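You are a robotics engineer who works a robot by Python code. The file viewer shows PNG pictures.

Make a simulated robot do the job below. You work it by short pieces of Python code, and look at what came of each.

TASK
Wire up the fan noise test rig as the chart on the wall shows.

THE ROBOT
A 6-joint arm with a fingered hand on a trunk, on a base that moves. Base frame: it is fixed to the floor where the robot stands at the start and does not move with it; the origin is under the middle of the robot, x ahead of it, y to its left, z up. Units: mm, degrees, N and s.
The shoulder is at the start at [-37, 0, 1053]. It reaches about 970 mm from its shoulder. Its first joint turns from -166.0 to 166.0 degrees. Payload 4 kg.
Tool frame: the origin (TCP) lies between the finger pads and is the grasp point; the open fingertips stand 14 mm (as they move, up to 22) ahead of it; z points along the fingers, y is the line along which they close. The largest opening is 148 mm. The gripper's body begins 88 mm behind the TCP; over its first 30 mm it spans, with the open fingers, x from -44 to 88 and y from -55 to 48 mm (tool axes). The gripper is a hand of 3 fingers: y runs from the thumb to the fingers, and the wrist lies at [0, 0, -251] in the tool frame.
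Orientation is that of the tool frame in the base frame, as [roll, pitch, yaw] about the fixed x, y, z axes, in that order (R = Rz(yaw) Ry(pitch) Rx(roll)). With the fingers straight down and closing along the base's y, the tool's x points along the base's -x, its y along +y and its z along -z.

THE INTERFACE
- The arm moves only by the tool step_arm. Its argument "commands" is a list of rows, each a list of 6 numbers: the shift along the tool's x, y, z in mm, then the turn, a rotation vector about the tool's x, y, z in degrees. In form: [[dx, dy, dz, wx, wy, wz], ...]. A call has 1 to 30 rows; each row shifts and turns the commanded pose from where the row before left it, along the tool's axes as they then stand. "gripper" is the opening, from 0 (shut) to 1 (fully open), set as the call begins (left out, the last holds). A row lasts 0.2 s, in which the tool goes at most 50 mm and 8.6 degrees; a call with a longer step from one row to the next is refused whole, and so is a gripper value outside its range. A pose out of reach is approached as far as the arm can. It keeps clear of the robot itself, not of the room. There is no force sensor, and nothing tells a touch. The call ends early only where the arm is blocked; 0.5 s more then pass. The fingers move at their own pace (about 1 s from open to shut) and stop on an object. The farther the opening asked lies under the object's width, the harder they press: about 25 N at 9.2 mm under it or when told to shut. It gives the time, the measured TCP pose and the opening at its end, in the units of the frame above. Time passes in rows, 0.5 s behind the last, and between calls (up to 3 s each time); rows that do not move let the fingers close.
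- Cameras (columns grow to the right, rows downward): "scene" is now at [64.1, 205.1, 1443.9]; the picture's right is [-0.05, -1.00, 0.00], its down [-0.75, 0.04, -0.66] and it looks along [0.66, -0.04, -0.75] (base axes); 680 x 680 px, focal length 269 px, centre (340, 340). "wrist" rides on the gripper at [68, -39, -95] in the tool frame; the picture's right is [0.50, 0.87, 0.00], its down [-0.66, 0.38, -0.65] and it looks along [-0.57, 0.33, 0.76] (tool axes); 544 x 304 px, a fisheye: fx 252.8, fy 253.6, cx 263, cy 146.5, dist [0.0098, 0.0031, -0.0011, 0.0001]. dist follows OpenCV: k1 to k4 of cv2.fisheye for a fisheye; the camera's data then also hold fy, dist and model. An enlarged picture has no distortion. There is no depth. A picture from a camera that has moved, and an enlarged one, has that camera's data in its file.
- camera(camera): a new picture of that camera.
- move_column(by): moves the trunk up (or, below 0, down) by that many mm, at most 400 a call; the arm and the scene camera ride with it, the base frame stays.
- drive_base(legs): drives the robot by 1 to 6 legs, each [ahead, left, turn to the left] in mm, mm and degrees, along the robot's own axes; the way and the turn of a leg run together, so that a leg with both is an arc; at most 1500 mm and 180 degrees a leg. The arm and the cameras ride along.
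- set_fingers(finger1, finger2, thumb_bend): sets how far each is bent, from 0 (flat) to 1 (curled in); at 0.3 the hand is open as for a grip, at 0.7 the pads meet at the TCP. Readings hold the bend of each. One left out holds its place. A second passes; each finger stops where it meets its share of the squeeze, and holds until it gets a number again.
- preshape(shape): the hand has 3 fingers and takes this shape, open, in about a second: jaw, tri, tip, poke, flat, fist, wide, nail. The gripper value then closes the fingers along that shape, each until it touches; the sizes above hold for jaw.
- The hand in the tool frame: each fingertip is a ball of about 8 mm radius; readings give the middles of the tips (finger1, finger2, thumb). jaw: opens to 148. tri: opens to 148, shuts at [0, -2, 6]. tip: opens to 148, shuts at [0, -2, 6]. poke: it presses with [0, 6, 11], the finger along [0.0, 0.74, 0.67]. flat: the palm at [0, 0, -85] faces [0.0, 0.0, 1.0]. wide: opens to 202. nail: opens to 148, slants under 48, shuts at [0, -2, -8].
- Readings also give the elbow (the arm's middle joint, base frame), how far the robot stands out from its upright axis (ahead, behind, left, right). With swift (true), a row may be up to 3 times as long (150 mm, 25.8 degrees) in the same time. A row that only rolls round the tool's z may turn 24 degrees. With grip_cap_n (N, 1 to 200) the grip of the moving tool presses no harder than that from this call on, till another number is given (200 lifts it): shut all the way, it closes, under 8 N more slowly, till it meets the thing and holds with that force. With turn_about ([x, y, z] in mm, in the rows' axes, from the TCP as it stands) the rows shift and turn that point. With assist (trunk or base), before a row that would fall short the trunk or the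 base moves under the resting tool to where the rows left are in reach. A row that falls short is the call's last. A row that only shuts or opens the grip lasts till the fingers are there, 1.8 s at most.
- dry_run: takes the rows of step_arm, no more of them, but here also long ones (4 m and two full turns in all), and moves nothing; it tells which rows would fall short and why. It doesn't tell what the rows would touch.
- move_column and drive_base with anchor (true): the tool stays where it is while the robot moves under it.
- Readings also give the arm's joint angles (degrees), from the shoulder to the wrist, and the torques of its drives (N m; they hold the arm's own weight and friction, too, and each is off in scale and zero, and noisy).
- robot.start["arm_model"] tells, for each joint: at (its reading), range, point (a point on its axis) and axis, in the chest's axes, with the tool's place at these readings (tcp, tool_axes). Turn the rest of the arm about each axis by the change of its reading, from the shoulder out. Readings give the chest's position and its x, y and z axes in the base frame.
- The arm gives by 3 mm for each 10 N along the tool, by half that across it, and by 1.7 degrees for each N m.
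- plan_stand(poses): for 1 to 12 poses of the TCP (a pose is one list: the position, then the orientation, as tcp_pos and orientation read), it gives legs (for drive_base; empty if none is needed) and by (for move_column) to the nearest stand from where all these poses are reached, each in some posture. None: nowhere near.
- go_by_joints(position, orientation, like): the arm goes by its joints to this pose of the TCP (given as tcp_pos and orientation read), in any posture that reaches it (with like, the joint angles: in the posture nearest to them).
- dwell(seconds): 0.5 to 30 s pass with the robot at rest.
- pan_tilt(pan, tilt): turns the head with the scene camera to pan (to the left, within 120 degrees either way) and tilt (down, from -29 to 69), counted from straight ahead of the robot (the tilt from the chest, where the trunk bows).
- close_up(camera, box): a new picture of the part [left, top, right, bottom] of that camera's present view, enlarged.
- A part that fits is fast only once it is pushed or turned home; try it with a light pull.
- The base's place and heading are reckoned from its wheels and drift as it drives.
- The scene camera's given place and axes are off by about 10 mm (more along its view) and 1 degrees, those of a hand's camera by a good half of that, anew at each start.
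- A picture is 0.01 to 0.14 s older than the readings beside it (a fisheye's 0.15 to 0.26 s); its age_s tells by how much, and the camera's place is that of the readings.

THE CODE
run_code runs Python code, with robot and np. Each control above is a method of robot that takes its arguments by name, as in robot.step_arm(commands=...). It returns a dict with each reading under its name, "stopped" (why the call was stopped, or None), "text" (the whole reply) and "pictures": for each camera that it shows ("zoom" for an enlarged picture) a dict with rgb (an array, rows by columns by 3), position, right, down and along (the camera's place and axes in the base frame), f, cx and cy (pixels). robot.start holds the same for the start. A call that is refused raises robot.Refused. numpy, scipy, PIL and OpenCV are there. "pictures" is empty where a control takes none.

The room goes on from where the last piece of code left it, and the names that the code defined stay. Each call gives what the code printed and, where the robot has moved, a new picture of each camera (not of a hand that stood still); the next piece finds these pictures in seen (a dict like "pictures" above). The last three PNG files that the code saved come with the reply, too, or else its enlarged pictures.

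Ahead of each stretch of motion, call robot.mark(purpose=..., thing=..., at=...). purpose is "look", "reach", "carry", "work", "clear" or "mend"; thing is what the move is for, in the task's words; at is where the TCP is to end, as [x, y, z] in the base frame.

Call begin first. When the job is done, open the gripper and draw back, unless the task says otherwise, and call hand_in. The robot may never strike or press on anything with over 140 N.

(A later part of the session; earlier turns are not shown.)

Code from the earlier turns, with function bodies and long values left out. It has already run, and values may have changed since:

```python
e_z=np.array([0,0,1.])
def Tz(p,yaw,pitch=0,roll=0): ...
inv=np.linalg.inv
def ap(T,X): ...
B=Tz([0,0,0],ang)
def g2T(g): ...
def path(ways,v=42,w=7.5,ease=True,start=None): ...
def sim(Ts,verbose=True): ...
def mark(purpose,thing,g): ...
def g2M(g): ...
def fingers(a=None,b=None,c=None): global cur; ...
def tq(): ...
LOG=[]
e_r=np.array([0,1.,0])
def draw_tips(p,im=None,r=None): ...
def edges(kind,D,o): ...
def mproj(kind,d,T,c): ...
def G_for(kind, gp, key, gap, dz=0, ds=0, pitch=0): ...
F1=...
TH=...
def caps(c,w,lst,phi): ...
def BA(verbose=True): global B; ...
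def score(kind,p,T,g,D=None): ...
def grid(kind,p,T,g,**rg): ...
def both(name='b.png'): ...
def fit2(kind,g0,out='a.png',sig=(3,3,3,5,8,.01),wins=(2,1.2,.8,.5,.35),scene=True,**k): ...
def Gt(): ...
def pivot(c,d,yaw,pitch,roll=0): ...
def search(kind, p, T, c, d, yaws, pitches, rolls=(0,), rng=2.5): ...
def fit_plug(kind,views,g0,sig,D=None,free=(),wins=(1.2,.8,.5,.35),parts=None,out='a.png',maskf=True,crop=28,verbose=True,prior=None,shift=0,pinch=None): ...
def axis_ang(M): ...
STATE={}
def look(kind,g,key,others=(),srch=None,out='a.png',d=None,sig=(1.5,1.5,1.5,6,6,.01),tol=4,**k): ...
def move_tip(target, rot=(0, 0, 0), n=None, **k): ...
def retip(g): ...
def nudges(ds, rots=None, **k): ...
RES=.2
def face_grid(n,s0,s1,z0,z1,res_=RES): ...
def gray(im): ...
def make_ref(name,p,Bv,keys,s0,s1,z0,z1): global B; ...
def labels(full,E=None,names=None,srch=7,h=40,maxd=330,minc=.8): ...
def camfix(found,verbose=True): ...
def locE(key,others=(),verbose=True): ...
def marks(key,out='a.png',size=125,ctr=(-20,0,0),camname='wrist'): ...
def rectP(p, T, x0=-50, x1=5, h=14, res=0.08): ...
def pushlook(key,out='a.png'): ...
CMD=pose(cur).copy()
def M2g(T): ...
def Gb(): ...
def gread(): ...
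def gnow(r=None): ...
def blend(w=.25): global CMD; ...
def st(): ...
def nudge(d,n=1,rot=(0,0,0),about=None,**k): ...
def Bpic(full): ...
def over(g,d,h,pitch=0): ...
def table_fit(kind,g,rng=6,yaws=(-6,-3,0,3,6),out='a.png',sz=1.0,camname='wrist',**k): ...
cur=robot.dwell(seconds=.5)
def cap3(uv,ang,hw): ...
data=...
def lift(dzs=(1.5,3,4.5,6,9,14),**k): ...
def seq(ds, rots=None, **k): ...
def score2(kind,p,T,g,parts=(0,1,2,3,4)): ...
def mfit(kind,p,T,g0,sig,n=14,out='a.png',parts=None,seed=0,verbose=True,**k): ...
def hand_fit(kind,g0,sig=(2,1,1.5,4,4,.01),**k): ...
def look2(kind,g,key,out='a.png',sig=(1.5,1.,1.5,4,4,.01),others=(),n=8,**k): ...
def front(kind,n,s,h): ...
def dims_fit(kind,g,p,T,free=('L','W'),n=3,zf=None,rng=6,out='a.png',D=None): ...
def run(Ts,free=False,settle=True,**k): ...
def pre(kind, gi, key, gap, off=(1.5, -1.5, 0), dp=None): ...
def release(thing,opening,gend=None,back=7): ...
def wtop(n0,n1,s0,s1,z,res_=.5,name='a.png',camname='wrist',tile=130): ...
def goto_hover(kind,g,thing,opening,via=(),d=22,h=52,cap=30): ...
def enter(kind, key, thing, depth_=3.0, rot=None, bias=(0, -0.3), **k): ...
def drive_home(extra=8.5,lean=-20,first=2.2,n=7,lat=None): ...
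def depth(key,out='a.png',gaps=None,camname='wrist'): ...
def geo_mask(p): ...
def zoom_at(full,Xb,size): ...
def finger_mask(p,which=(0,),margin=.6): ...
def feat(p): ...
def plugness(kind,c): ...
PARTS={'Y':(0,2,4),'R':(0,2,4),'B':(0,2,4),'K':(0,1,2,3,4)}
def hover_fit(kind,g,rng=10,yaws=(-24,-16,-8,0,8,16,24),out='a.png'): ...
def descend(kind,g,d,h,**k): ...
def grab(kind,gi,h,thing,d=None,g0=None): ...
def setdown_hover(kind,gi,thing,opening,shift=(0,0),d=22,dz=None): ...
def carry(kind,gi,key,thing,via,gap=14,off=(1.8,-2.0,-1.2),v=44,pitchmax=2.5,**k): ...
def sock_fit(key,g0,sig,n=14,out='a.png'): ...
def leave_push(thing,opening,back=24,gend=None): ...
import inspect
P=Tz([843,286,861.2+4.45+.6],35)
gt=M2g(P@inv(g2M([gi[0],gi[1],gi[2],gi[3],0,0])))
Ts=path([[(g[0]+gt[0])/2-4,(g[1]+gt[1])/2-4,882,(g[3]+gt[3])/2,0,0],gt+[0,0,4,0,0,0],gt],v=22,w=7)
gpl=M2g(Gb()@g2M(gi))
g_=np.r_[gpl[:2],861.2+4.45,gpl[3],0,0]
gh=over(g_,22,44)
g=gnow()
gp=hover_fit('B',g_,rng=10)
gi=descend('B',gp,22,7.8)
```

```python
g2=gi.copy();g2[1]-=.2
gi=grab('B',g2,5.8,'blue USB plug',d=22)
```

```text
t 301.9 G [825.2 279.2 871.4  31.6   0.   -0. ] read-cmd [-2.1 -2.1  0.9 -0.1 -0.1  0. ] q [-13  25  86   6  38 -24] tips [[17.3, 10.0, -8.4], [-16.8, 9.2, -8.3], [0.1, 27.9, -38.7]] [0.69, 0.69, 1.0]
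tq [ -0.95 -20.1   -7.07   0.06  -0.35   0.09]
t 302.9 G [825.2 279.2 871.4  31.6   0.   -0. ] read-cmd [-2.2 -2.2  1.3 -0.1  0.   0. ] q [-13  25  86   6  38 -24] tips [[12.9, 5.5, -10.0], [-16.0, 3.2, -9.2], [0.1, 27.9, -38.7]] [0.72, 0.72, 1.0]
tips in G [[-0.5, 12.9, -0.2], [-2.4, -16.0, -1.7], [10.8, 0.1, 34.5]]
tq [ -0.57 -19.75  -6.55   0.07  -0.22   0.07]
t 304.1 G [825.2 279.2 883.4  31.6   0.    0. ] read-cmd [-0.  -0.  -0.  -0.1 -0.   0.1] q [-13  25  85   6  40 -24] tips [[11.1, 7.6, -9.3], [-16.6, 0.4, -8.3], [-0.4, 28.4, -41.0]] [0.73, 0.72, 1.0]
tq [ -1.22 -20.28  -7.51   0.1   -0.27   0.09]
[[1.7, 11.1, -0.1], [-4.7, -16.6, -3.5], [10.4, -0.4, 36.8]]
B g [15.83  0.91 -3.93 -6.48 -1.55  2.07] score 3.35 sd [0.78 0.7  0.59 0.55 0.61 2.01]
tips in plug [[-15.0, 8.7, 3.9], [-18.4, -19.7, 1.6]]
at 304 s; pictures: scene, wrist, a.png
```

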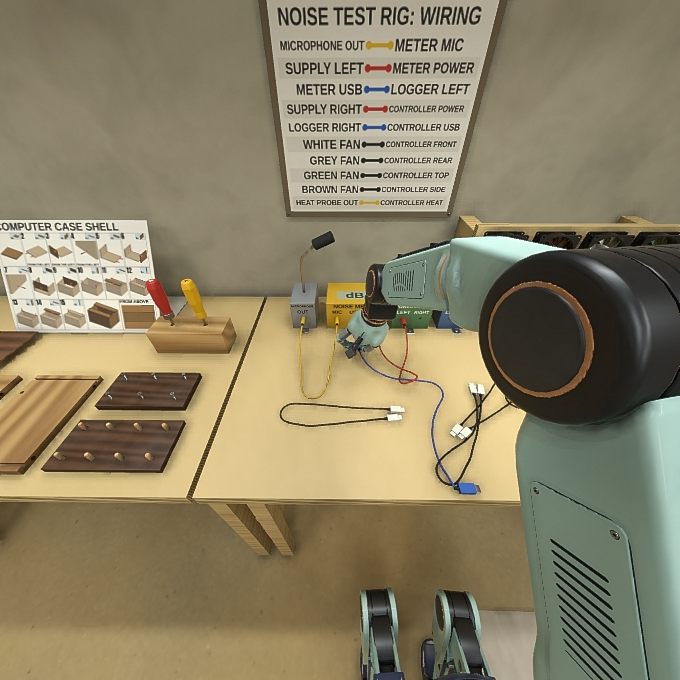

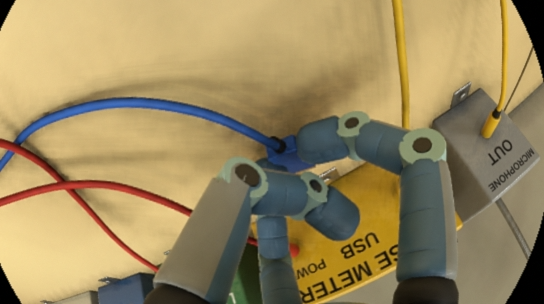

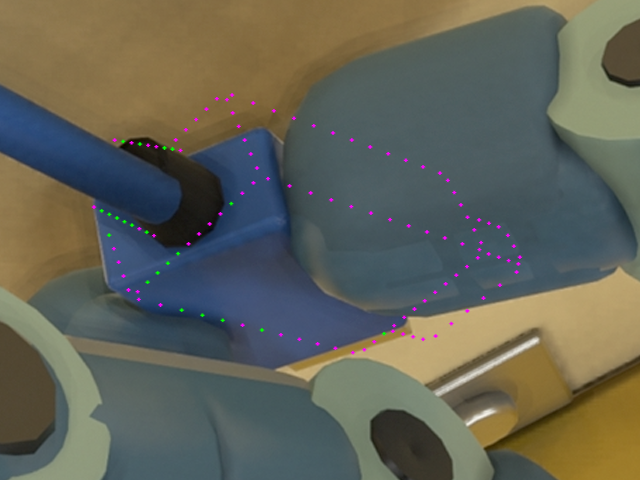

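```python
gi=hand_fit('B',[14,-10,-5,-25,0,0],sig=(2.5,2.5,2,7,6,7),parts=PARTS['B'],n=20)
print('tips in plug',ap(inv(g2M(gi)),ap(inv(Gt()),np.array(cur['fingertips'])))[:2].round(1).tolist())
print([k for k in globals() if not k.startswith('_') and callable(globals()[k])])
```

```text
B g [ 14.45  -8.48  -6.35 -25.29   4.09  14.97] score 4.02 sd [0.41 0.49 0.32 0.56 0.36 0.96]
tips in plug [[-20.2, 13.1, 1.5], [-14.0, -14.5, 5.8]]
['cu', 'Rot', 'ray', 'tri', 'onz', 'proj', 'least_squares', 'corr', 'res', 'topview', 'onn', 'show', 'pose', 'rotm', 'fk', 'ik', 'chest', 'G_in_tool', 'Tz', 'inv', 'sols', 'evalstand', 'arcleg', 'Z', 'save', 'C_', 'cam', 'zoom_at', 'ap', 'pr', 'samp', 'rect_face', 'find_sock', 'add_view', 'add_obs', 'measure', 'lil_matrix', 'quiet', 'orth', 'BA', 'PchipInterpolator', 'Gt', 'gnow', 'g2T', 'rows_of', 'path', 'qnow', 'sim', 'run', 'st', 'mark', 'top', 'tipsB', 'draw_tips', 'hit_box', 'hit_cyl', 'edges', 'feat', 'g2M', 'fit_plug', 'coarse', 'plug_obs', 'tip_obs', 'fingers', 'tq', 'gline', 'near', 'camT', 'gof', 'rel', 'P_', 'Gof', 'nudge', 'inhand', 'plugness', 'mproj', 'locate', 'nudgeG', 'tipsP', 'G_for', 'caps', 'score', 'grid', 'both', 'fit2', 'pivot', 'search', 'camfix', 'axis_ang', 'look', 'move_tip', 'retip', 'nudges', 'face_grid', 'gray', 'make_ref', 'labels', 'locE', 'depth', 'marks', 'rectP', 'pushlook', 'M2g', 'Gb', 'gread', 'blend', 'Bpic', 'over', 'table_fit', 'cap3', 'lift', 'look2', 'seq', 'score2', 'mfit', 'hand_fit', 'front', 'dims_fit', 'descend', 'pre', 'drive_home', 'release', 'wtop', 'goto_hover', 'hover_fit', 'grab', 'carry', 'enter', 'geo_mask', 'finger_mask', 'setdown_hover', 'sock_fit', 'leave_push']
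at 304 s; pictures: a.png
```

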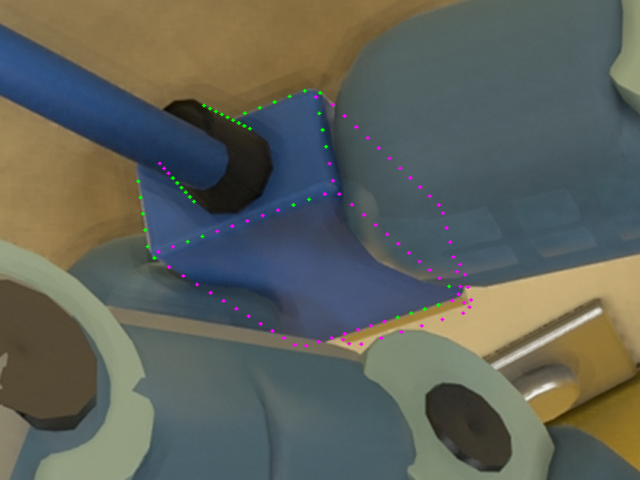

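```python
mark('mend','blue USB plug',gnow()+[0,0,-8,0,0,0])
seq([[0,0,-5],[0,0,-3],[0,0,0]],grip_cap_n=14);tq()
print(ap(inv(Gt()),np.array(cur['fingertips'])).round(1).tolist());print(cur['text'])
gi=hand_fit('B',gi*[1,.7,1,.7,1,.7],sig=(2.5,3,2,9,5,7),parts=PARTS['B'],n=16)
```

```text
t 304.8 G [825.2 279.2 875.4  31.6   0.    0. ] read-cmd [-0.9  0.4 -1.5 -0.1 -0.   0.1] q [-13  25  86   6  39 -24] tips [[11.1, 7.6, -9.3], [-16.6, 0.4, -8.3], [-0.3, 28.5, -40.3]] [0.73, 0.72, 1.0]
tq [ -0.72 -20.17  -7.01   0.16  -0.38   0.03]
[[1.7, 11.1, -0.1], [-4.7, -16.6, -3.5], [10.8, -0.3, 36.2]]
time: 304.8
tcp_pos: [684.5, 531.9, 862.4]
orientation: [160.0, -0.1, 141.0]
width: 22.8
shape: fingers
bend: [0.73, 0.72, 1.0]
fingertips: [[11.1, 7.6, -9.3], [-16.6, 0.4, -8.3], [-0.3, 28.5, -40.3]]
joint angles: [-12.8, 25.2, 0.0, 85.7, 6.4, 38.8, -24.0]
joint torques: [-0.72, -20.17, 0.36, -7.01, 0.16, -0.38, 0.03]
elbow: [368.7, 296.9, 1250.9]
joints allow a turn about the tool's z of: [190.0, -140.0]
trunk travel left (down, up): [-124.0, 192.0]
robot x, y, heading: [179.7, 181.8, 19.0]
stands out: [641.0, 317.0, 335.0, 260.0]
chest position: [119.0, 161.8, 980.9]
chest axes: [[0.924, 0.3225, -0.2056], [-0.3295, 0.9442, 0.0], [0.1941, 0.0678, 0.9786]]
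head pan, tilt: [0.0, 42.0]
B g [ 16.22  -8.48  -7.13 -22.49   2.19  19.8 ] score 4.56 sd [0.49 0.56 0.39 0.7  0.48 0.9 ]
at 305 s; pictures: scene, wrist, a.png
```

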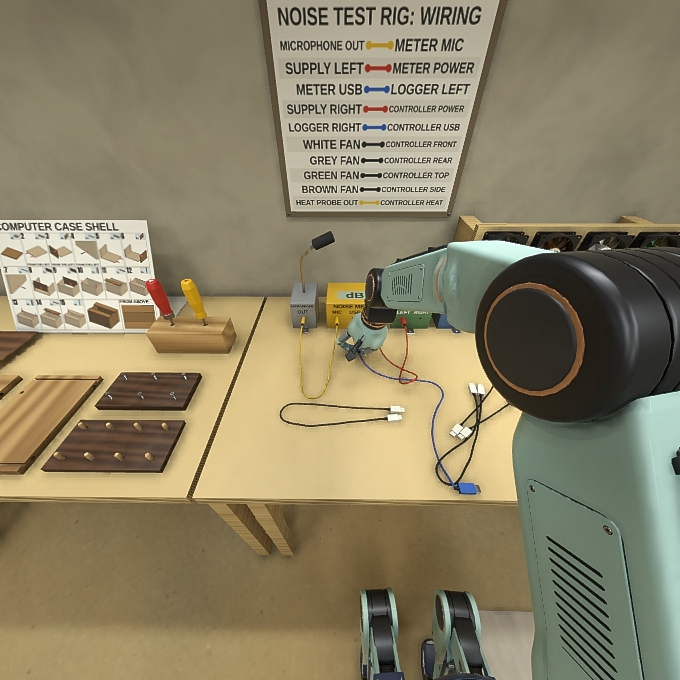

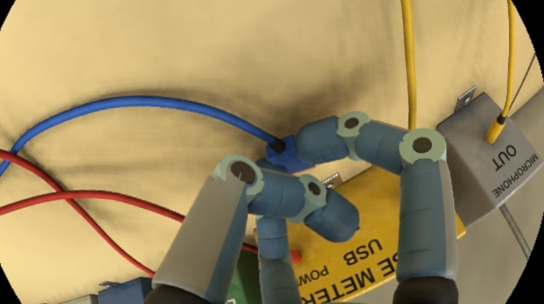

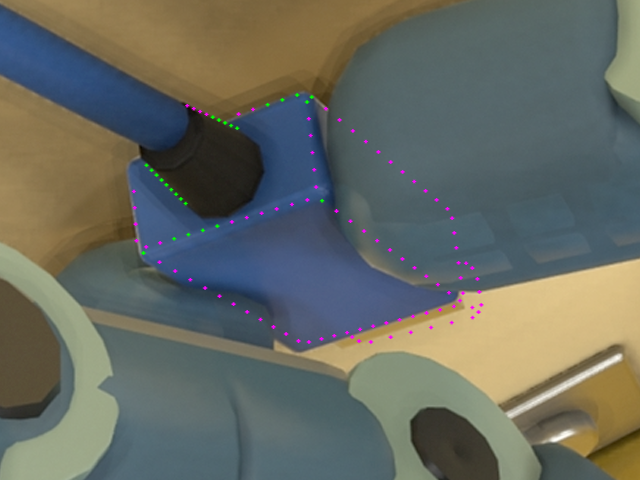

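```python
gpl=M2g(Gb()@g2M(gi));print(gpl);g_=np.r_[gpl[:2],861.2+4.45,gpl[3]+8,0,0];gh=over(g_,22,40);g=gnow()
mark('mend','blue USB plug',over(g_,22,6))
run([CMD,g2T(g+[0,0,18,0,0,0])]+path([gh],start=g+[0,0,18,0,0,0],v=20,w=8,ease=False)[1:],gripper=.155,free=True,settle=False,grip_cap_n=20)
fingers(None,1.0,None);blend(.3);gp=hover_fit('B',g_,rng=10)
```

```text
[843.47 280.44 868.29   9.11   2.19  19.8 ]
t 306.0 G [822.6 274.  906.   17.2  -0.    0. ] read-cmd [ 0.6  0.2  0.9  0.2 -0.1  0.1] q [-15  22  86  -2  40  -2] tips [[17.2, 10.0, -7.5], [-17.8, 9.7, -7.5], [0.0, -14.8, -9.1]] [0.69, 0.69, 0.59]
t 307.3 G [822.6 274.  906.   17.2  -0.    0. ] read-cmd [ 0.6  0.2  0.8  0.3 -0.2  0.1] q [-15  22  86  -2  40  -2] tips [[17.2, 10.0, -7.5], [-17.3, 9.8, -8.3], [0.4, 23.8, -35.8]] [0.7, 0.69, 0.95]
tips in G [[4.6, 17.2, -1.0], [4.2, -17.3, -0.3], [7.9, 0.4, 30.3]]
B g [829.96 293.32 865.92  35.32   0.     0.  ] score 3.32 sd [0.54 0.12 0.53 0.23 0.02 0.02]
table by vision 861.5
at 307 s; pictures: scene, wrist, a.png
```

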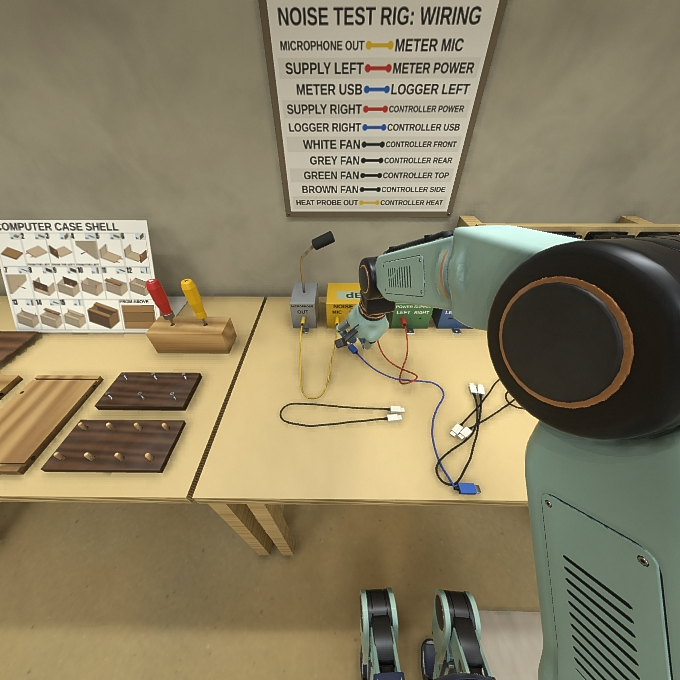

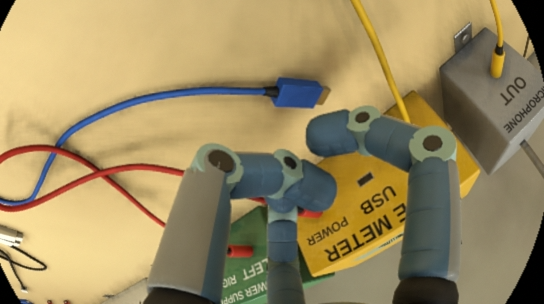

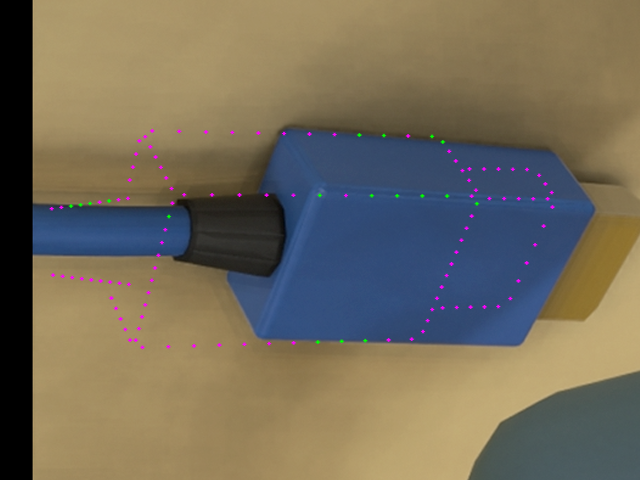

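```python
gp=hover_fit('B',np.array([840,300.5,865.6,35,0,0]),rng=5,yaws=(-3,0,3))
```

```text
B g [840.35 298.99 865.76  31.49   0.     0.  ] score 6.73 sd [0.16 0.05 0.16 0.11 0.02 0.02]
table by vision 861.3
at 307 s; pictures: a.png
```

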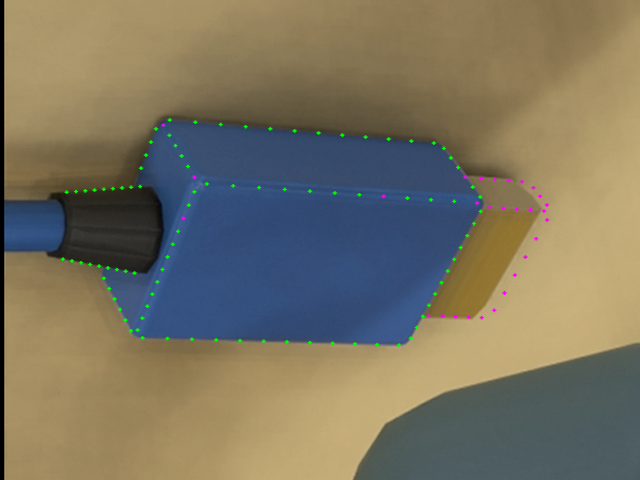

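```python
gi=descend('B',gp,22,6.8);print(ap(inv(Gt()),np.array(cur['fingertips'])).round(1).tolist())
```

```text
t 309.0 G [821.6 287.5 872.6  31.5   0.    0. ] read-cmd [-0.9 -0.1 -1.7 -0.  -0.1 -0.1] q [-14  25  86   6  38 -22] tips [[17.2, 10.0, -7.5], [-17.3, 9.8, -8.3], [-0.3, 28.3, -39.8]] [0.7, 0.69, 1.0]
tq [ -0.83 -20.43  -7.     0.12  -0.28   0.1 ]
B g [21.75 -0.71 -6.44  0.04  0.    0.  ] score 5.15 sd [0.26 0.22 0.18 0.21 0.02 0.02]
[[4.6, 17.2, -1.0], [4.2, -17.3, -0.3], [10.8, -0.3, 35.6]]
at 309 s; pictures: scene, wrist, a.png
```

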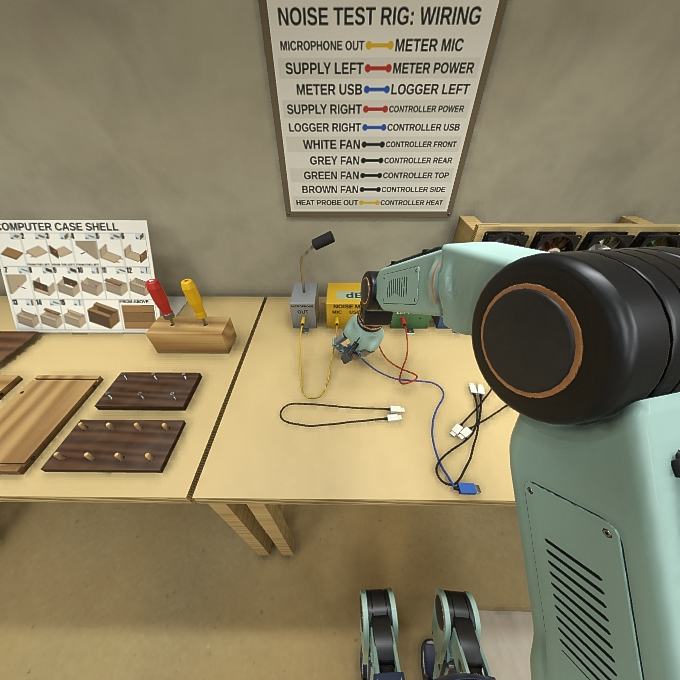

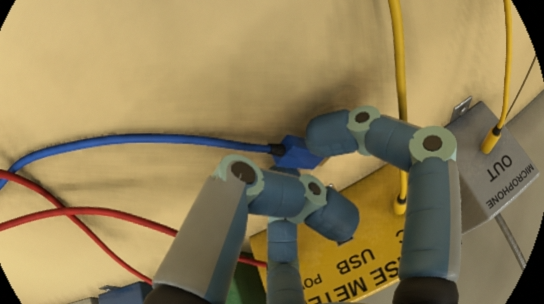

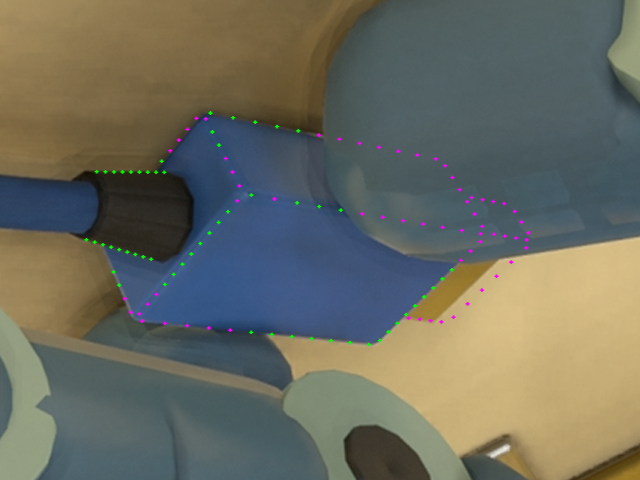

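```python
fingers(.97,None,.97);tq()
g1=hand_fit('B',[18,0,-5,0,0,0],sig=(2,1.5,2,8,5,5),parts=PARTS['B'],n=12)
```

```text
t 310.0 G [821.6 287.5 872.6  31.5   0.    0. ] read-cmd [-0.9 -0.  -1.7 -0.  -0.1 -0.1] q [-14  25  86   6  38 -22] tips [[14.3, 6.4, -9.8], [-15.3, 4.3, -9.6], [-0.3, 28.3, -39.8]] [0.72, 0.72, 1.0]
tips in G [[0.4, 14.3, -0.1], [-1.5, -15.3, -1.0], [10.8, -0.3, 35.6]]
tq [ -0.91 -19.78  -7.13   0.13  -0.32   0.06]
B g [17.19 -0.08 -6.97  0.36  1.02 -0.22] score 4.81 sd [0.39 0.33 0.3  0.29 0.3  0.82]
at 310 s; pictures: scene, wrist, a.png
```

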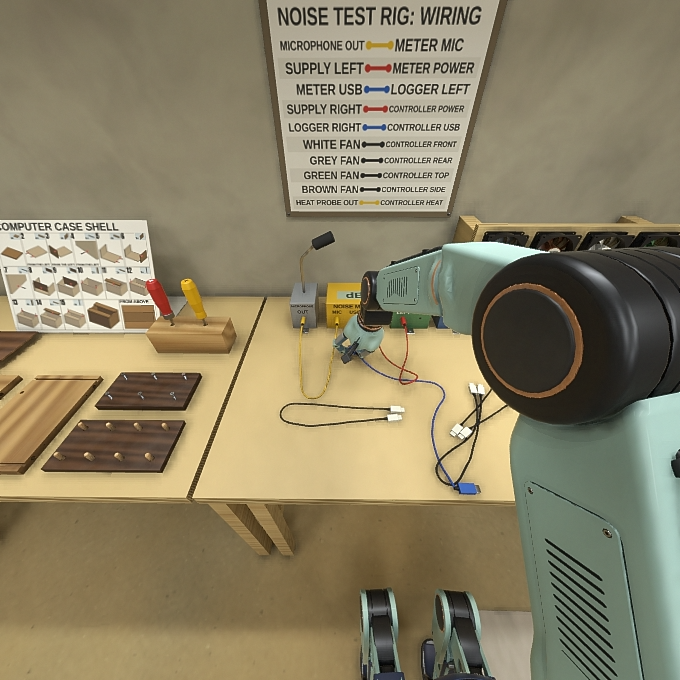

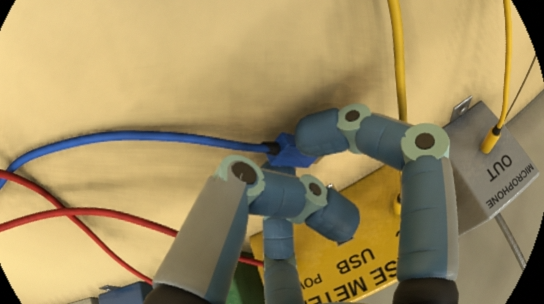

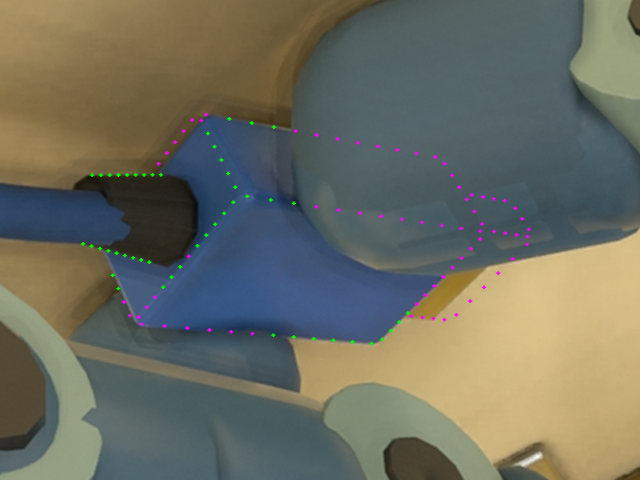

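```python
mark('carry','blue USB plug',gnow()+[0,0,14,0,0,0]);lift((3,7,11,14))
gi=hand_fit('B',[17.2,0,-6,0,0,0],sig=(2,2,2,9,5,6),parts=PARTS['B'],n=14)
```

```text
t 311.1 G [821.6 287.5 886.6  31.5   0.    0. ] read-cmd [-0.6  0.1 -0.6 -0.  -0.1 -0.1] q [-14  24  86   5  40 -22] tips [[13.8, 5.9, -9.6], [-15.3, 4.3, -9.6], [0.0, 27.9, -38.7]] [0.72, 0.72, 1.0]
tq [ -0.92 -19.63  -7.57   0.11  -0.3    0.06]
[[0.0, 13.8, -0.4], [-1.5, -15.3, -1.0], [10.8, 0.0, 34.5]]
B g [17.87 -1.27 -6.25 -2.73  1.3   4.37] score 4.93 sd [0.44 0.38 0.34 0.31 0.32 0.78]
at 311 s; pictures: scene, wrist, a.png
```

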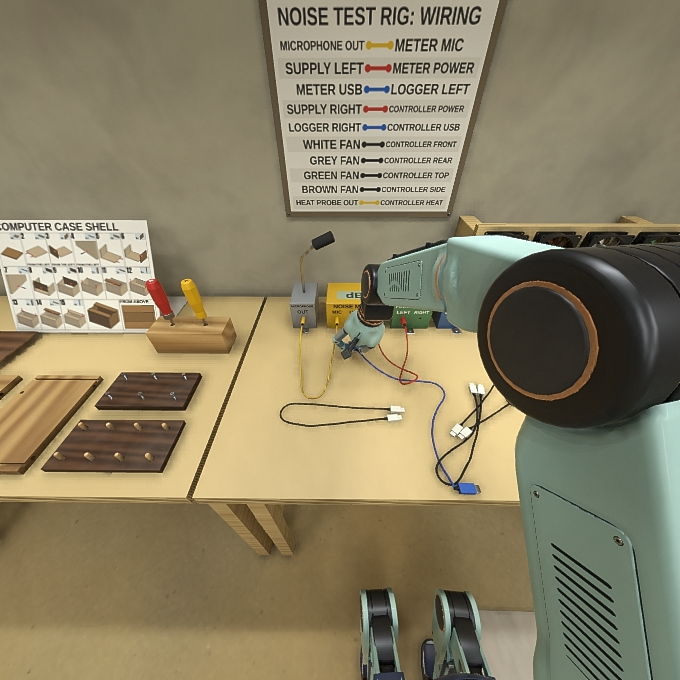

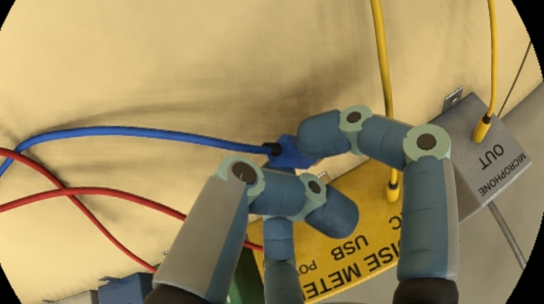

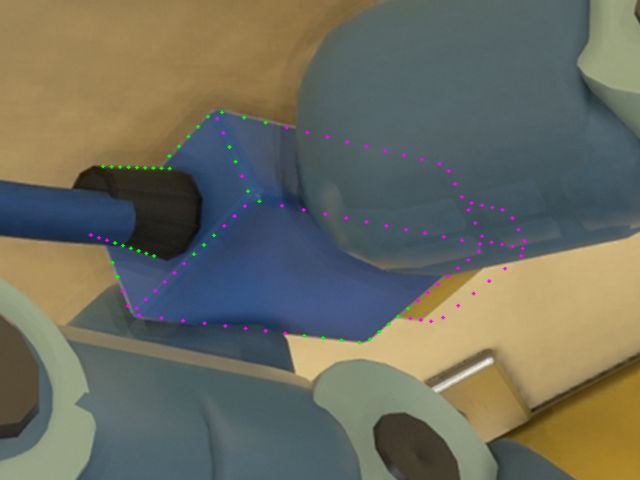

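```python
gi=carry('B',gi,'mU','blue USB plug',[],v=24)
```

```text
sim ok True n 7 end [-19.  31.  70. -17.  50.  23.   0.] min [-20.  23.  70. -19.  40. -22.   0.] max [-14.  31.  86.   5.  50.  25.   0.] min|J6| 40.0 maxstep [ 2.  3.  5.  7.  3. 13.]
t 313.2 G [876.5 286.2 907.7   2.8  -1.1  -4.4] read-cmd [-1.   0.7 -0.5 -0.1  0.1  0.1] q [-19  31  70 -17  49  23] tips [[13.8, 5.9, -9.6], [-15.3, 4.3, -9.6], [0.0, 27.9, -38.7]] [0.72, 0.72, 1.0]
tq [ -1.28 -22.56  -7.42  -0.2   -0.42   0.11]
camfix [] + 18 [ 1.19 -0.13 -0.28 -0.01  0.03 -0.3 ] sd [0.66 0.2  0.47] res [0.3 0.8] out 0
B g [17.23 -0.38 -5.18 -2.56 -0.39  6.93] score 5.37 sd [0.38 0.4  0.29 0.51 0.32 0.81]
tip-socket [-17.84   0.2    2.37] plug ypr [-0.2 -1.7  2.5] G [-43.3   0.3   6.9] vis-cmd [ 0.2 -2.8  0.1] pinch in plug [-17.9  -0.6   4.7]
at 313 s; pictures: scene, wrist, a.png
```

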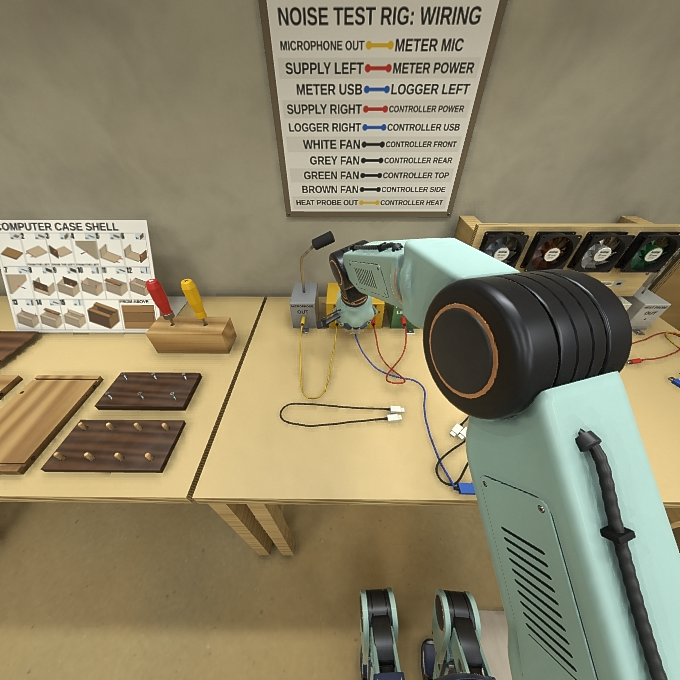

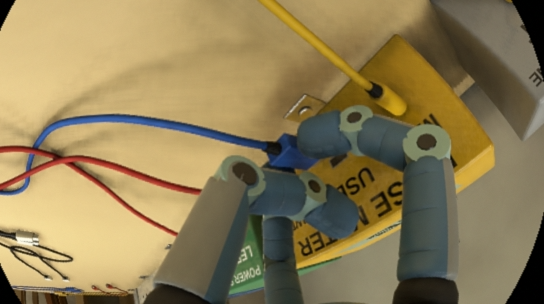

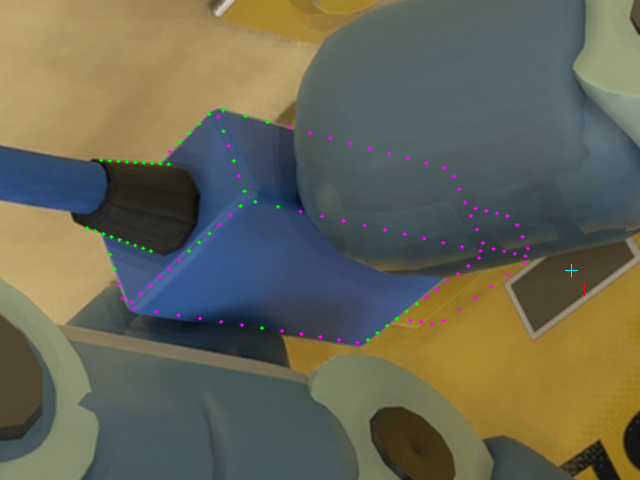

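```python
gi=enter('B','mU','blue USB plug',depth_=3.,bias=(0,0))
print(np.round(cur['fingertips'],1).tolist())
```

```text
t 314.8 G [897.4 286.1 905.3   3.   -0.9  -6.9] read-cmd [-1.7 -1.9 -1.5  0.   0.   0.1] q [-19  36  63 -19  53  22] tips [[14.0, 4.9, -11.1], [-15.4, 4.0, -10.0], [0.0, 28.0, -39.7]] [0.72, 0.72, 1.0]
tq [ -0.93 -23.65  -8.53  -0.57  -1.02   0.08]
camfix [] + 4 [ 2.7  -2.07 -0.71  0.03  0.    0.02] sd [0.8  0.45 0.46] res [0.3 0.4] out 0
B g [15.66 -0.39 -4.11 -0.77 -5.06  6.11] score 4.67 sd [0.32 0.34 0.25 0.5  0.32 0.81]
tip-socket [1.49 0.19 0.02] plug ypr [ 2.8 -6.  -0.8] G [-22.3  -0.1   3. ] vis-cmd [ 0.3 -3.1 -1.5] pinch in plug [-16.9   0.1   5.6]
[[14.0, 4.9, -11.1], [-15.4, 4.0, -10.0], [0.0, 28.0, -39.7]]
at 315 s; pictures: scene, wrist, a.png
```

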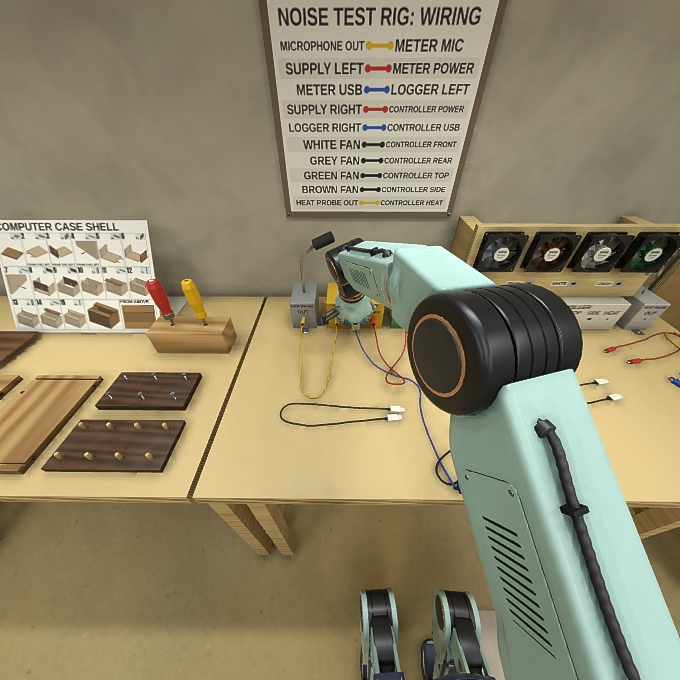

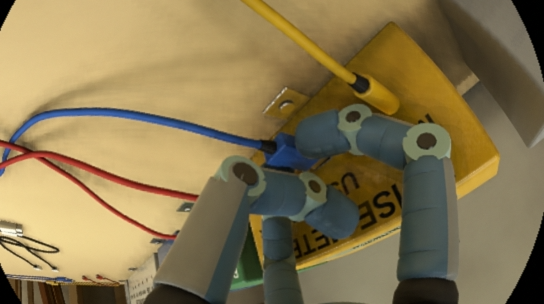

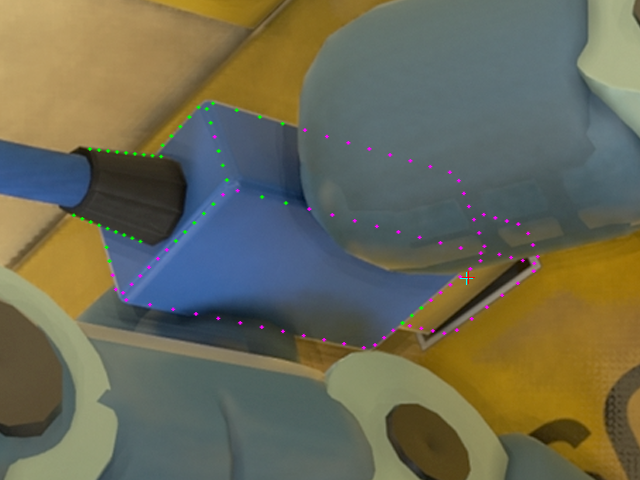

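```python
seq([[1.5,.4,1.5],[1.8,.2,.6],[1.8,0,0]],[(0,-2,0),(0,-2.5,0),(0,-2.5,0)]);tq()
gi=look2('B',STATE['g']+[-2,0,0,0,8,0],'mU',sig=(2,.7,.7,2.5,4,1.5),n=8,parts=(0,2,4))
```

```text
t 315.7 G [902.5 286.7 907.4   3.1  -7.9  -7.3] read-cmd [-2.8 -0.9  0.1 -0.2 -0.  -0. ] q [-20  32  70 -26  43  30] tips [[14.0, 4.9, -11.1], [-15.3, 3.7, -9.8], [0.0, 28.0, -39.7]] [0.72, 0.72, 1.0]
tq [ -0.81 -23.44  -9.27  -0.68  -1.31   0.08]
camfix [] + 4 [ 2.52 -0.68 -1.66  0.04  0.02  0.04] sd [0.81 0.45 0.45] res [0.3 0.4] out 0
B g [10.34  0.53 -6.   -2.13  6.77  7.28] score 4.49 sd [0.37 0.33 0.29 0.48 0.29 0.63]
tip-socket [1.62 0.79 0.98] plug ypr [ 0.  -1.5  0.3] G [-17.5   0.4   5.3] vis-cmd [-0.  -3.2 -1.2] pinch in plug [-12.6  -1.1   4.6]
at 316 s; pictures: scene, wrist, a.png
```

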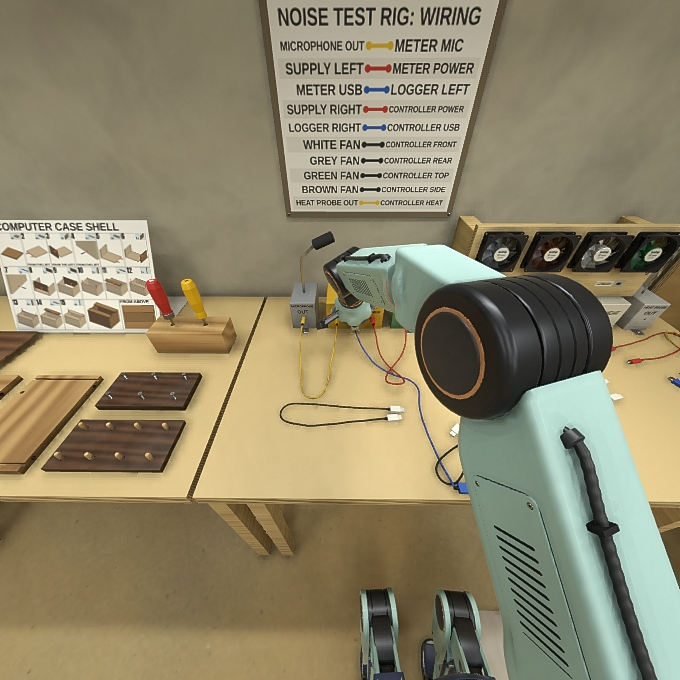

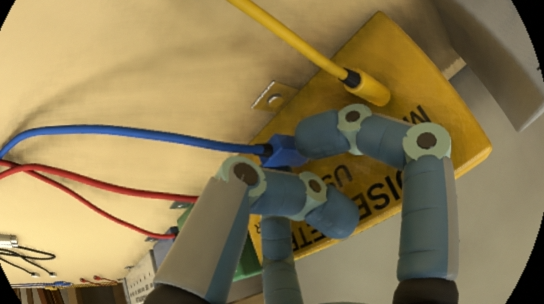

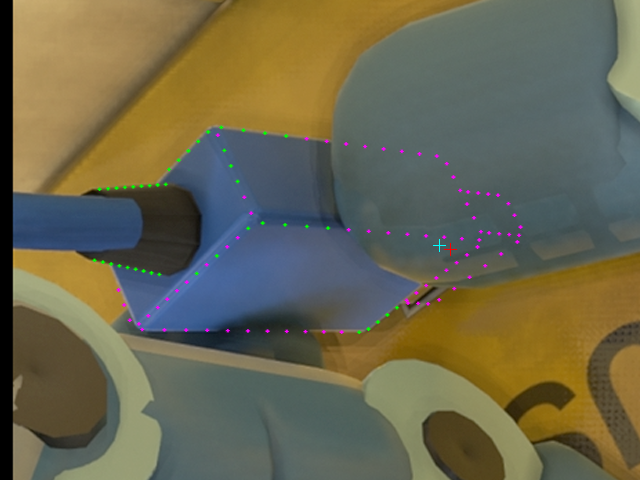

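```python
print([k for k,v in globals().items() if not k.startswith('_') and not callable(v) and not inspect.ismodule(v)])
print(e_r,e_z)
```

```text
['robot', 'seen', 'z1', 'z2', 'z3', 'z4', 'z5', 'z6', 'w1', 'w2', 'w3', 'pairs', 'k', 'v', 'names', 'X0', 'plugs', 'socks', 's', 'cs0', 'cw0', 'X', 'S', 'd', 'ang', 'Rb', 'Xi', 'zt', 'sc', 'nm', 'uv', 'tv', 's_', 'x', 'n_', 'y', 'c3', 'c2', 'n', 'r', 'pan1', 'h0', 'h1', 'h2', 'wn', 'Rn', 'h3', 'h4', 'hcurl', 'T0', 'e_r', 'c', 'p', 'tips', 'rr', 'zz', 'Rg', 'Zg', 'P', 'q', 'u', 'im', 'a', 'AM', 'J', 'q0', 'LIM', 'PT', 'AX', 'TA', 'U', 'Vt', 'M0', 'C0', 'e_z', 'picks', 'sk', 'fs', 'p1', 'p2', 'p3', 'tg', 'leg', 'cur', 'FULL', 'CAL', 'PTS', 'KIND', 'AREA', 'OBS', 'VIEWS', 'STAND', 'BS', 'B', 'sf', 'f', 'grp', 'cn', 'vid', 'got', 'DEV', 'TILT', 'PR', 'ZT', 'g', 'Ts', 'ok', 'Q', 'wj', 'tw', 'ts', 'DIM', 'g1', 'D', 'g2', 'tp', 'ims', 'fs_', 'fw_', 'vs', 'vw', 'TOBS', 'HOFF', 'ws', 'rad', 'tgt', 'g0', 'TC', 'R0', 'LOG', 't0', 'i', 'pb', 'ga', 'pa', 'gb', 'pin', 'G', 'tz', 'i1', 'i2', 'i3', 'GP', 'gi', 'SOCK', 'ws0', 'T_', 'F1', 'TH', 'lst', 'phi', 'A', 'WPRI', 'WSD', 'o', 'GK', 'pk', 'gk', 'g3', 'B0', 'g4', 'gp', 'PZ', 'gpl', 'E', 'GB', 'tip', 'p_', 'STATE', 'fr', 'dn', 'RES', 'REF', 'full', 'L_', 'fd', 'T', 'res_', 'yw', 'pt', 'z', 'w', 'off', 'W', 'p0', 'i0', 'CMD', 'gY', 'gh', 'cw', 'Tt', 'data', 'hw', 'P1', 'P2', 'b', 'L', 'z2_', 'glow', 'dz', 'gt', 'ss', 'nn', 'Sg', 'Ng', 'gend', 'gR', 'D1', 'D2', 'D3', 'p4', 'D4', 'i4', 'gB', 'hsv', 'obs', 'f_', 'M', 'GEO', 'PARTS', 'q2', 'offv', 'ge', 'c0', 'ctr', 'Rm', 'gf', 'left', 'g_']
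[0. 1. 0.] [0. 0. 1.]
at 316 s; pictures: none, as the robot has not moved
```

```python
print(type(LOG),len(LOG));print(LOG[:5] if isinstance(LOG,list) else list(LOG)[:20])
print(type(RES),RES if len(str(RES))<600 else '')
for nm_ in ['h0','h1','h2','h3','h4','hcurl','r','pan1']:
    v=globals()[nm_]
    if isinstance(v,dict) and 'fingertips' in v:print(nm_,v['shape'],v['bend'],v['fingertips'])
print(F1,TH);print(data if len(str(data))<1500 else '')
print(robot.start.keys())
```

```text
<class 'list'> 0
[]
<class 'float'> 0.2
r fingers [0.61, 1.0, 0.62] [[22.0, 12.2, 5.9], [18.7, -9.7, -44.8], [-0.3, -17.0, -1.4]]
[((457, 142.6), (438, 84.5), (71.6, 41.5, 6.3)), ((436, 143), (366, 116), (19, 10.2, -7.8)), ((428, 143), (374, 104), (27.9, 16.2, 5.7)), ((417, 145), (360, 109), (21.7, 12.4, 5.9)), ((403, 147), (347, 114), (16, 9.2, 5.8)), ((384, 152), (329, 121), (8.6, 4.6, 5.8)), ((365, 162), (301, 142), (-9.5, -5.4, -6.3))] [((124, 142), (129, 80), (0, -82.6, 6)), ((152, 143), (212, 112), (0, -22.2, -1.9)), ((166, 145), (226, 116), (0, -16.3, -1.8)), ((175, 146), (236, 123), (0, -20.5, 6)), ((191, 150), (235, 115), (0, -13.8, 5.6)), ((242, 172), (315, 188), (0, 28.2, -39.5))]
{'nail.24': (30, (447, 143), (378, 113), (23, 13.3, -8)), 'now': (30, (431, 143), (358, 120), (14.7, 7.3, -10.8)), 'jaw.6': (30, (408, 148), (350, 114), (22.3, 12.2, 6.3)), 'jaw.72': (30, (385, 152), (328, 120), (7.5, 2.8, 5.2)), 'pinch25': (30, (405, 142), (334, 117), (9.6, -2.3, -7.4)), '.78': (30, (391, 151), (329, 120), (8, 2.1, 2.5)), 'Tcurl': (-90, (243, 172), (313, 187), (0, 28, -41)), 'Tnail': (-90, (141, 142), (208, 113), (0, -25, -8))}
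dict_keys(['stopped', 'text', 'time', 'tcp_pos', 'orientation', 'width', 'shape', 'bend', 'fingertips', 'joint angles', 'joint torques', 'elbow', 'trunk travel left (down, up)', 'robot x, y, heading', 'stands out', 'chest position', 'chest axes', 'head pan, tilt', 'pictures', 'arm_model'])
at 316 s; pictures: none, as the robot has not moved
```

```python
mark('mend','blue USB plug',[835,280,872,15,0,0])
seq([[-4,0,0],[-4,0,0],[-4,0,0]]);tq()
gi=look2('B',STATE['g']+[3,0,0,0,0,0],'mU',sig=(3,.7,1,2.5,4,1.5),n=10,parts=(0,2,4))
```

```text
t 316.6 G [890.5 286.7 907.4   3.1  -7.9  -7.3] read-cmd [-1.3 -1.1 -1.5 -0.2 -0.  -0. ] q [-20  31  74 -27  42  31] tips [[13.8, 7.2, -10.4], [-15.0, 4.7, -9.4], [0.0, 28.0, -39.7]] [0.72, 0.72, 1.0]
tq [ -1.27 -22.3   -7.55  -0.25  -0.42   0.09]
camfix [] + 3 [ 1.73  0.02  0.01  0.   -0.    0.02] sd [1.85 0.85 0.51] res [0.6 0.7] out 0
B g [13.19 -0.04 -6.79 -3.8   6.23  7.99] score 5.1 sd [0.37 0.32 0.3  0.4  0.28 0.59]
tip-socket [-5.9   0.93  1.29] plug ypr [-1.6 -2.3  1.2] G [-28.    1.3   5.8] vis-cmd [ 1.5 -2.3 -0.7] pinch in plug [-13.8  -0.7   5.4]
at 317 s; pictures: scene, wrist, a.png
```

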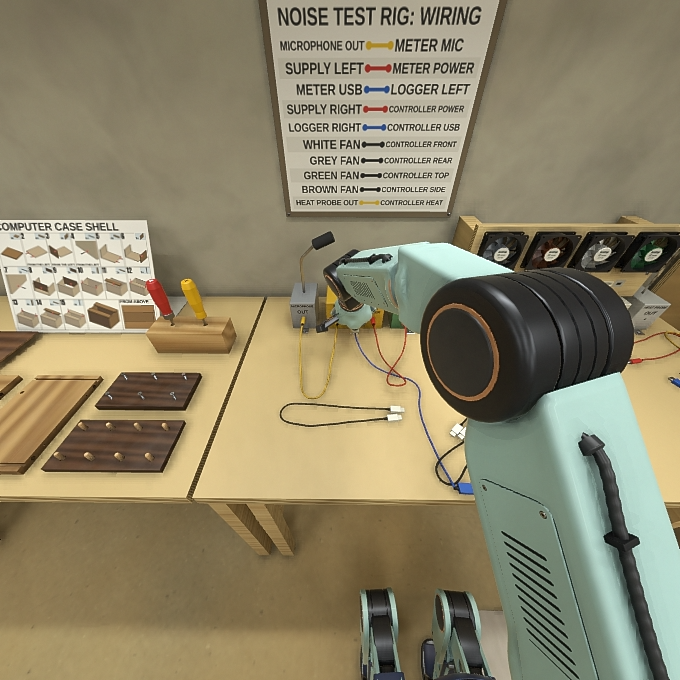

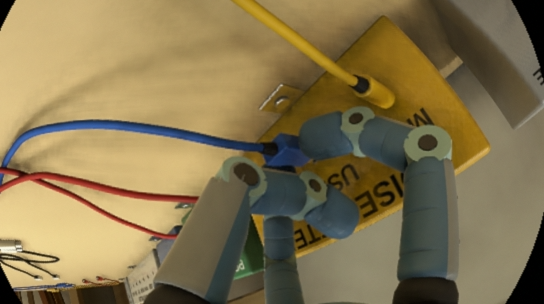

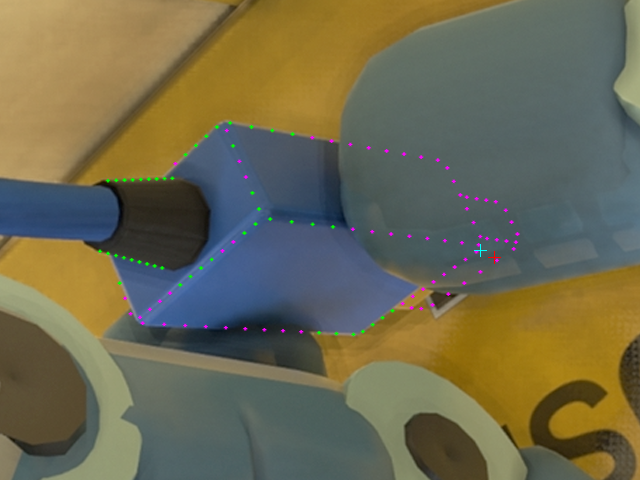

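```python
P=Tz([848,285,861.2+4.45+1.0],18)
gt=M2g(P@inv(g2M(gi)));print(gt)
g=gnow();Ts=path([[g[0]-32,g[1]-3,g[2]-8,8,gt[4],gt[5]],gt+[2,1,7,-2,0,0],gt],v=26,w=7);sim(Ts)
mark('mend','blue USB plug',gt);run(Ts);tq()
gi=hand_fit('B',gi,sig=(2,2,1.5,5,3,3),parts=PARTS['B'],n=8);print(M2g(Gb()@g2M(gi)))
```

```text
[834.88 280.65 872.04  22.65  -5.63  -8.42]
sim ok True n 5 end [-17.  24.  91. -18.  28.   6.   0.] min [-20.  24.  73. -27.  28.   6.   0.] max [-17.  31.  91. -18.  42.  31.   0.] min|J6| 28.0 maxstep [1. 3. 5. 4. 5. 9.]
t 318.0 G [834.9 280.6 872.   22.6  -5.6  -8.4] read-cmd [-0.7 -1.3 -1.5  0.1 -0.  -0.3] q [-17  24  92 -18  28   6] tips [[13.4, 8.3, -9.7], [-14.9, 3.2, -10.0], [-0.3, 28.2, -39.1]] [0.72, 0.72, 1.0]
tq [ -0.61 -19.97  -7.4    0.03  -0.35   0.  ]
B g [ 14.69  -3.21  -8.07 -12.18   5.66   9.13] score 4.65 sd [0.35 0.34 0.27 0.41 0.27 0.66]
[850.73 282.54 866.     9.81  -1.66   2.13]
at 318 s; pictures: scene, wrist, a.png
```

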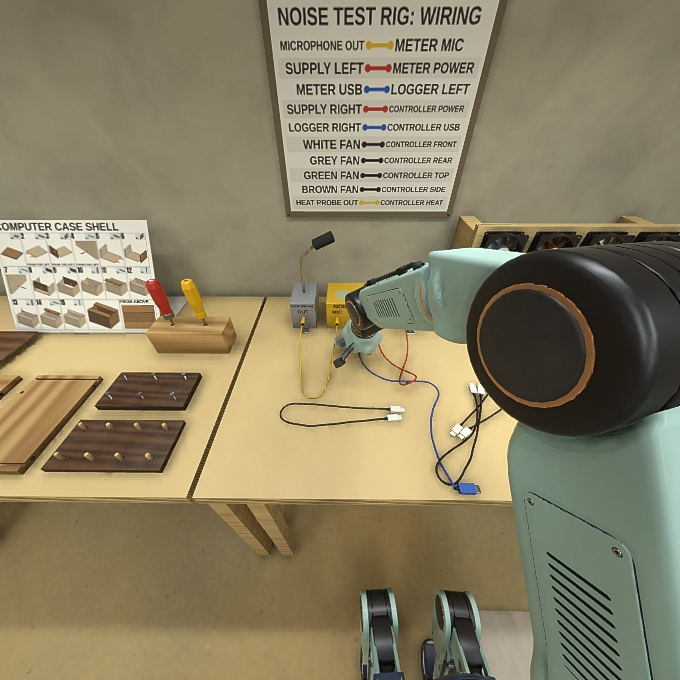

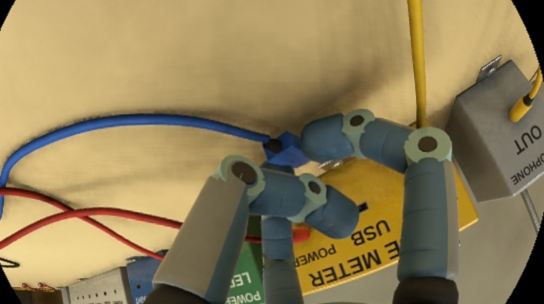

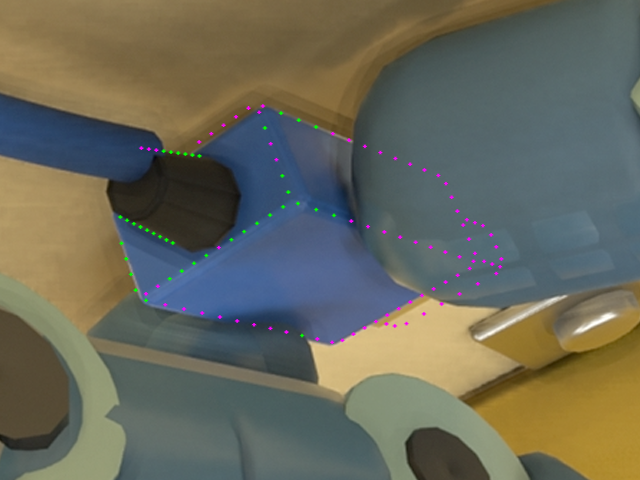

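```python
gpl=M2g(Gb()@g2M(gi));g_=np.r_[gpl[:2],861.2+4.45,20,0,0];g=gnow()
T1=g2T(g+[0,0,20,0,0,0])
TILT,PR,PZ=36.,6.,5.5
gh=over(g_,18,36);g1_=M2g(inv(B)@T1@Gt());print(g1_,gh)
Ts=[CMD,T1]+path([gh],start=g1_,v=20,w=8,ease=False)[1:];ok,Q=sim(Ts);print(Q.round())
sim([g2T(over(g_,18,h)) for h in(36,20,5)]);sim([g2T(over(g_,18,5))]+path([[850,283,915,5,0,0],[905,283,906,0,0,0]],start=over(g_,18,5)))
```

```text
[841.88 281.26 878.22  20.3   10.2   -8.52] [833.82 276.38 901.65  20.     0.     0.  ]
sim ok True n 3 end [-13.  16. 100.   7.  16. -14.   0.] min [-17.  16.  90. -18.  16. -14.   0.] max [-13.  24. 100.   7.  31.   6.   0.] min|J6| 16.0 maxstep [ 2.  3.  5. 16.  7. 14.]
[[-17.  24.  91. -18.  28.   6.   0.]
 [-17.  22.  90. -17.  31.   5.   0.]
 [-15.  19.  95.  -9.  23.  -0.   0.]
 [-13.  16. 100.   7.  16. -14.   0.]]
sim ok True n 2 end [-13.  19. 102.  10.  12. -17.   0.] min [-13.  16. 100.   7.  12. -17.   0.] max [-13.  19. 102.  10.  16. -14.   0.] min|J6| 12.0 maxstep [0. 1. 1. 2. 2. 2.]
sim ok True n 6 end [-18.  26.  82. -29.  28.  38.   0.] min [-19.  17.  82. -30.  12. -17.   0.] max [-13.  26. 102.  10.  28.  39.   0.] min|J6| 12.0 maxstep [ 2.  5.  8. 18.  5. 23.]
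at 318 s; pictures: none, as the robot has not moved
```

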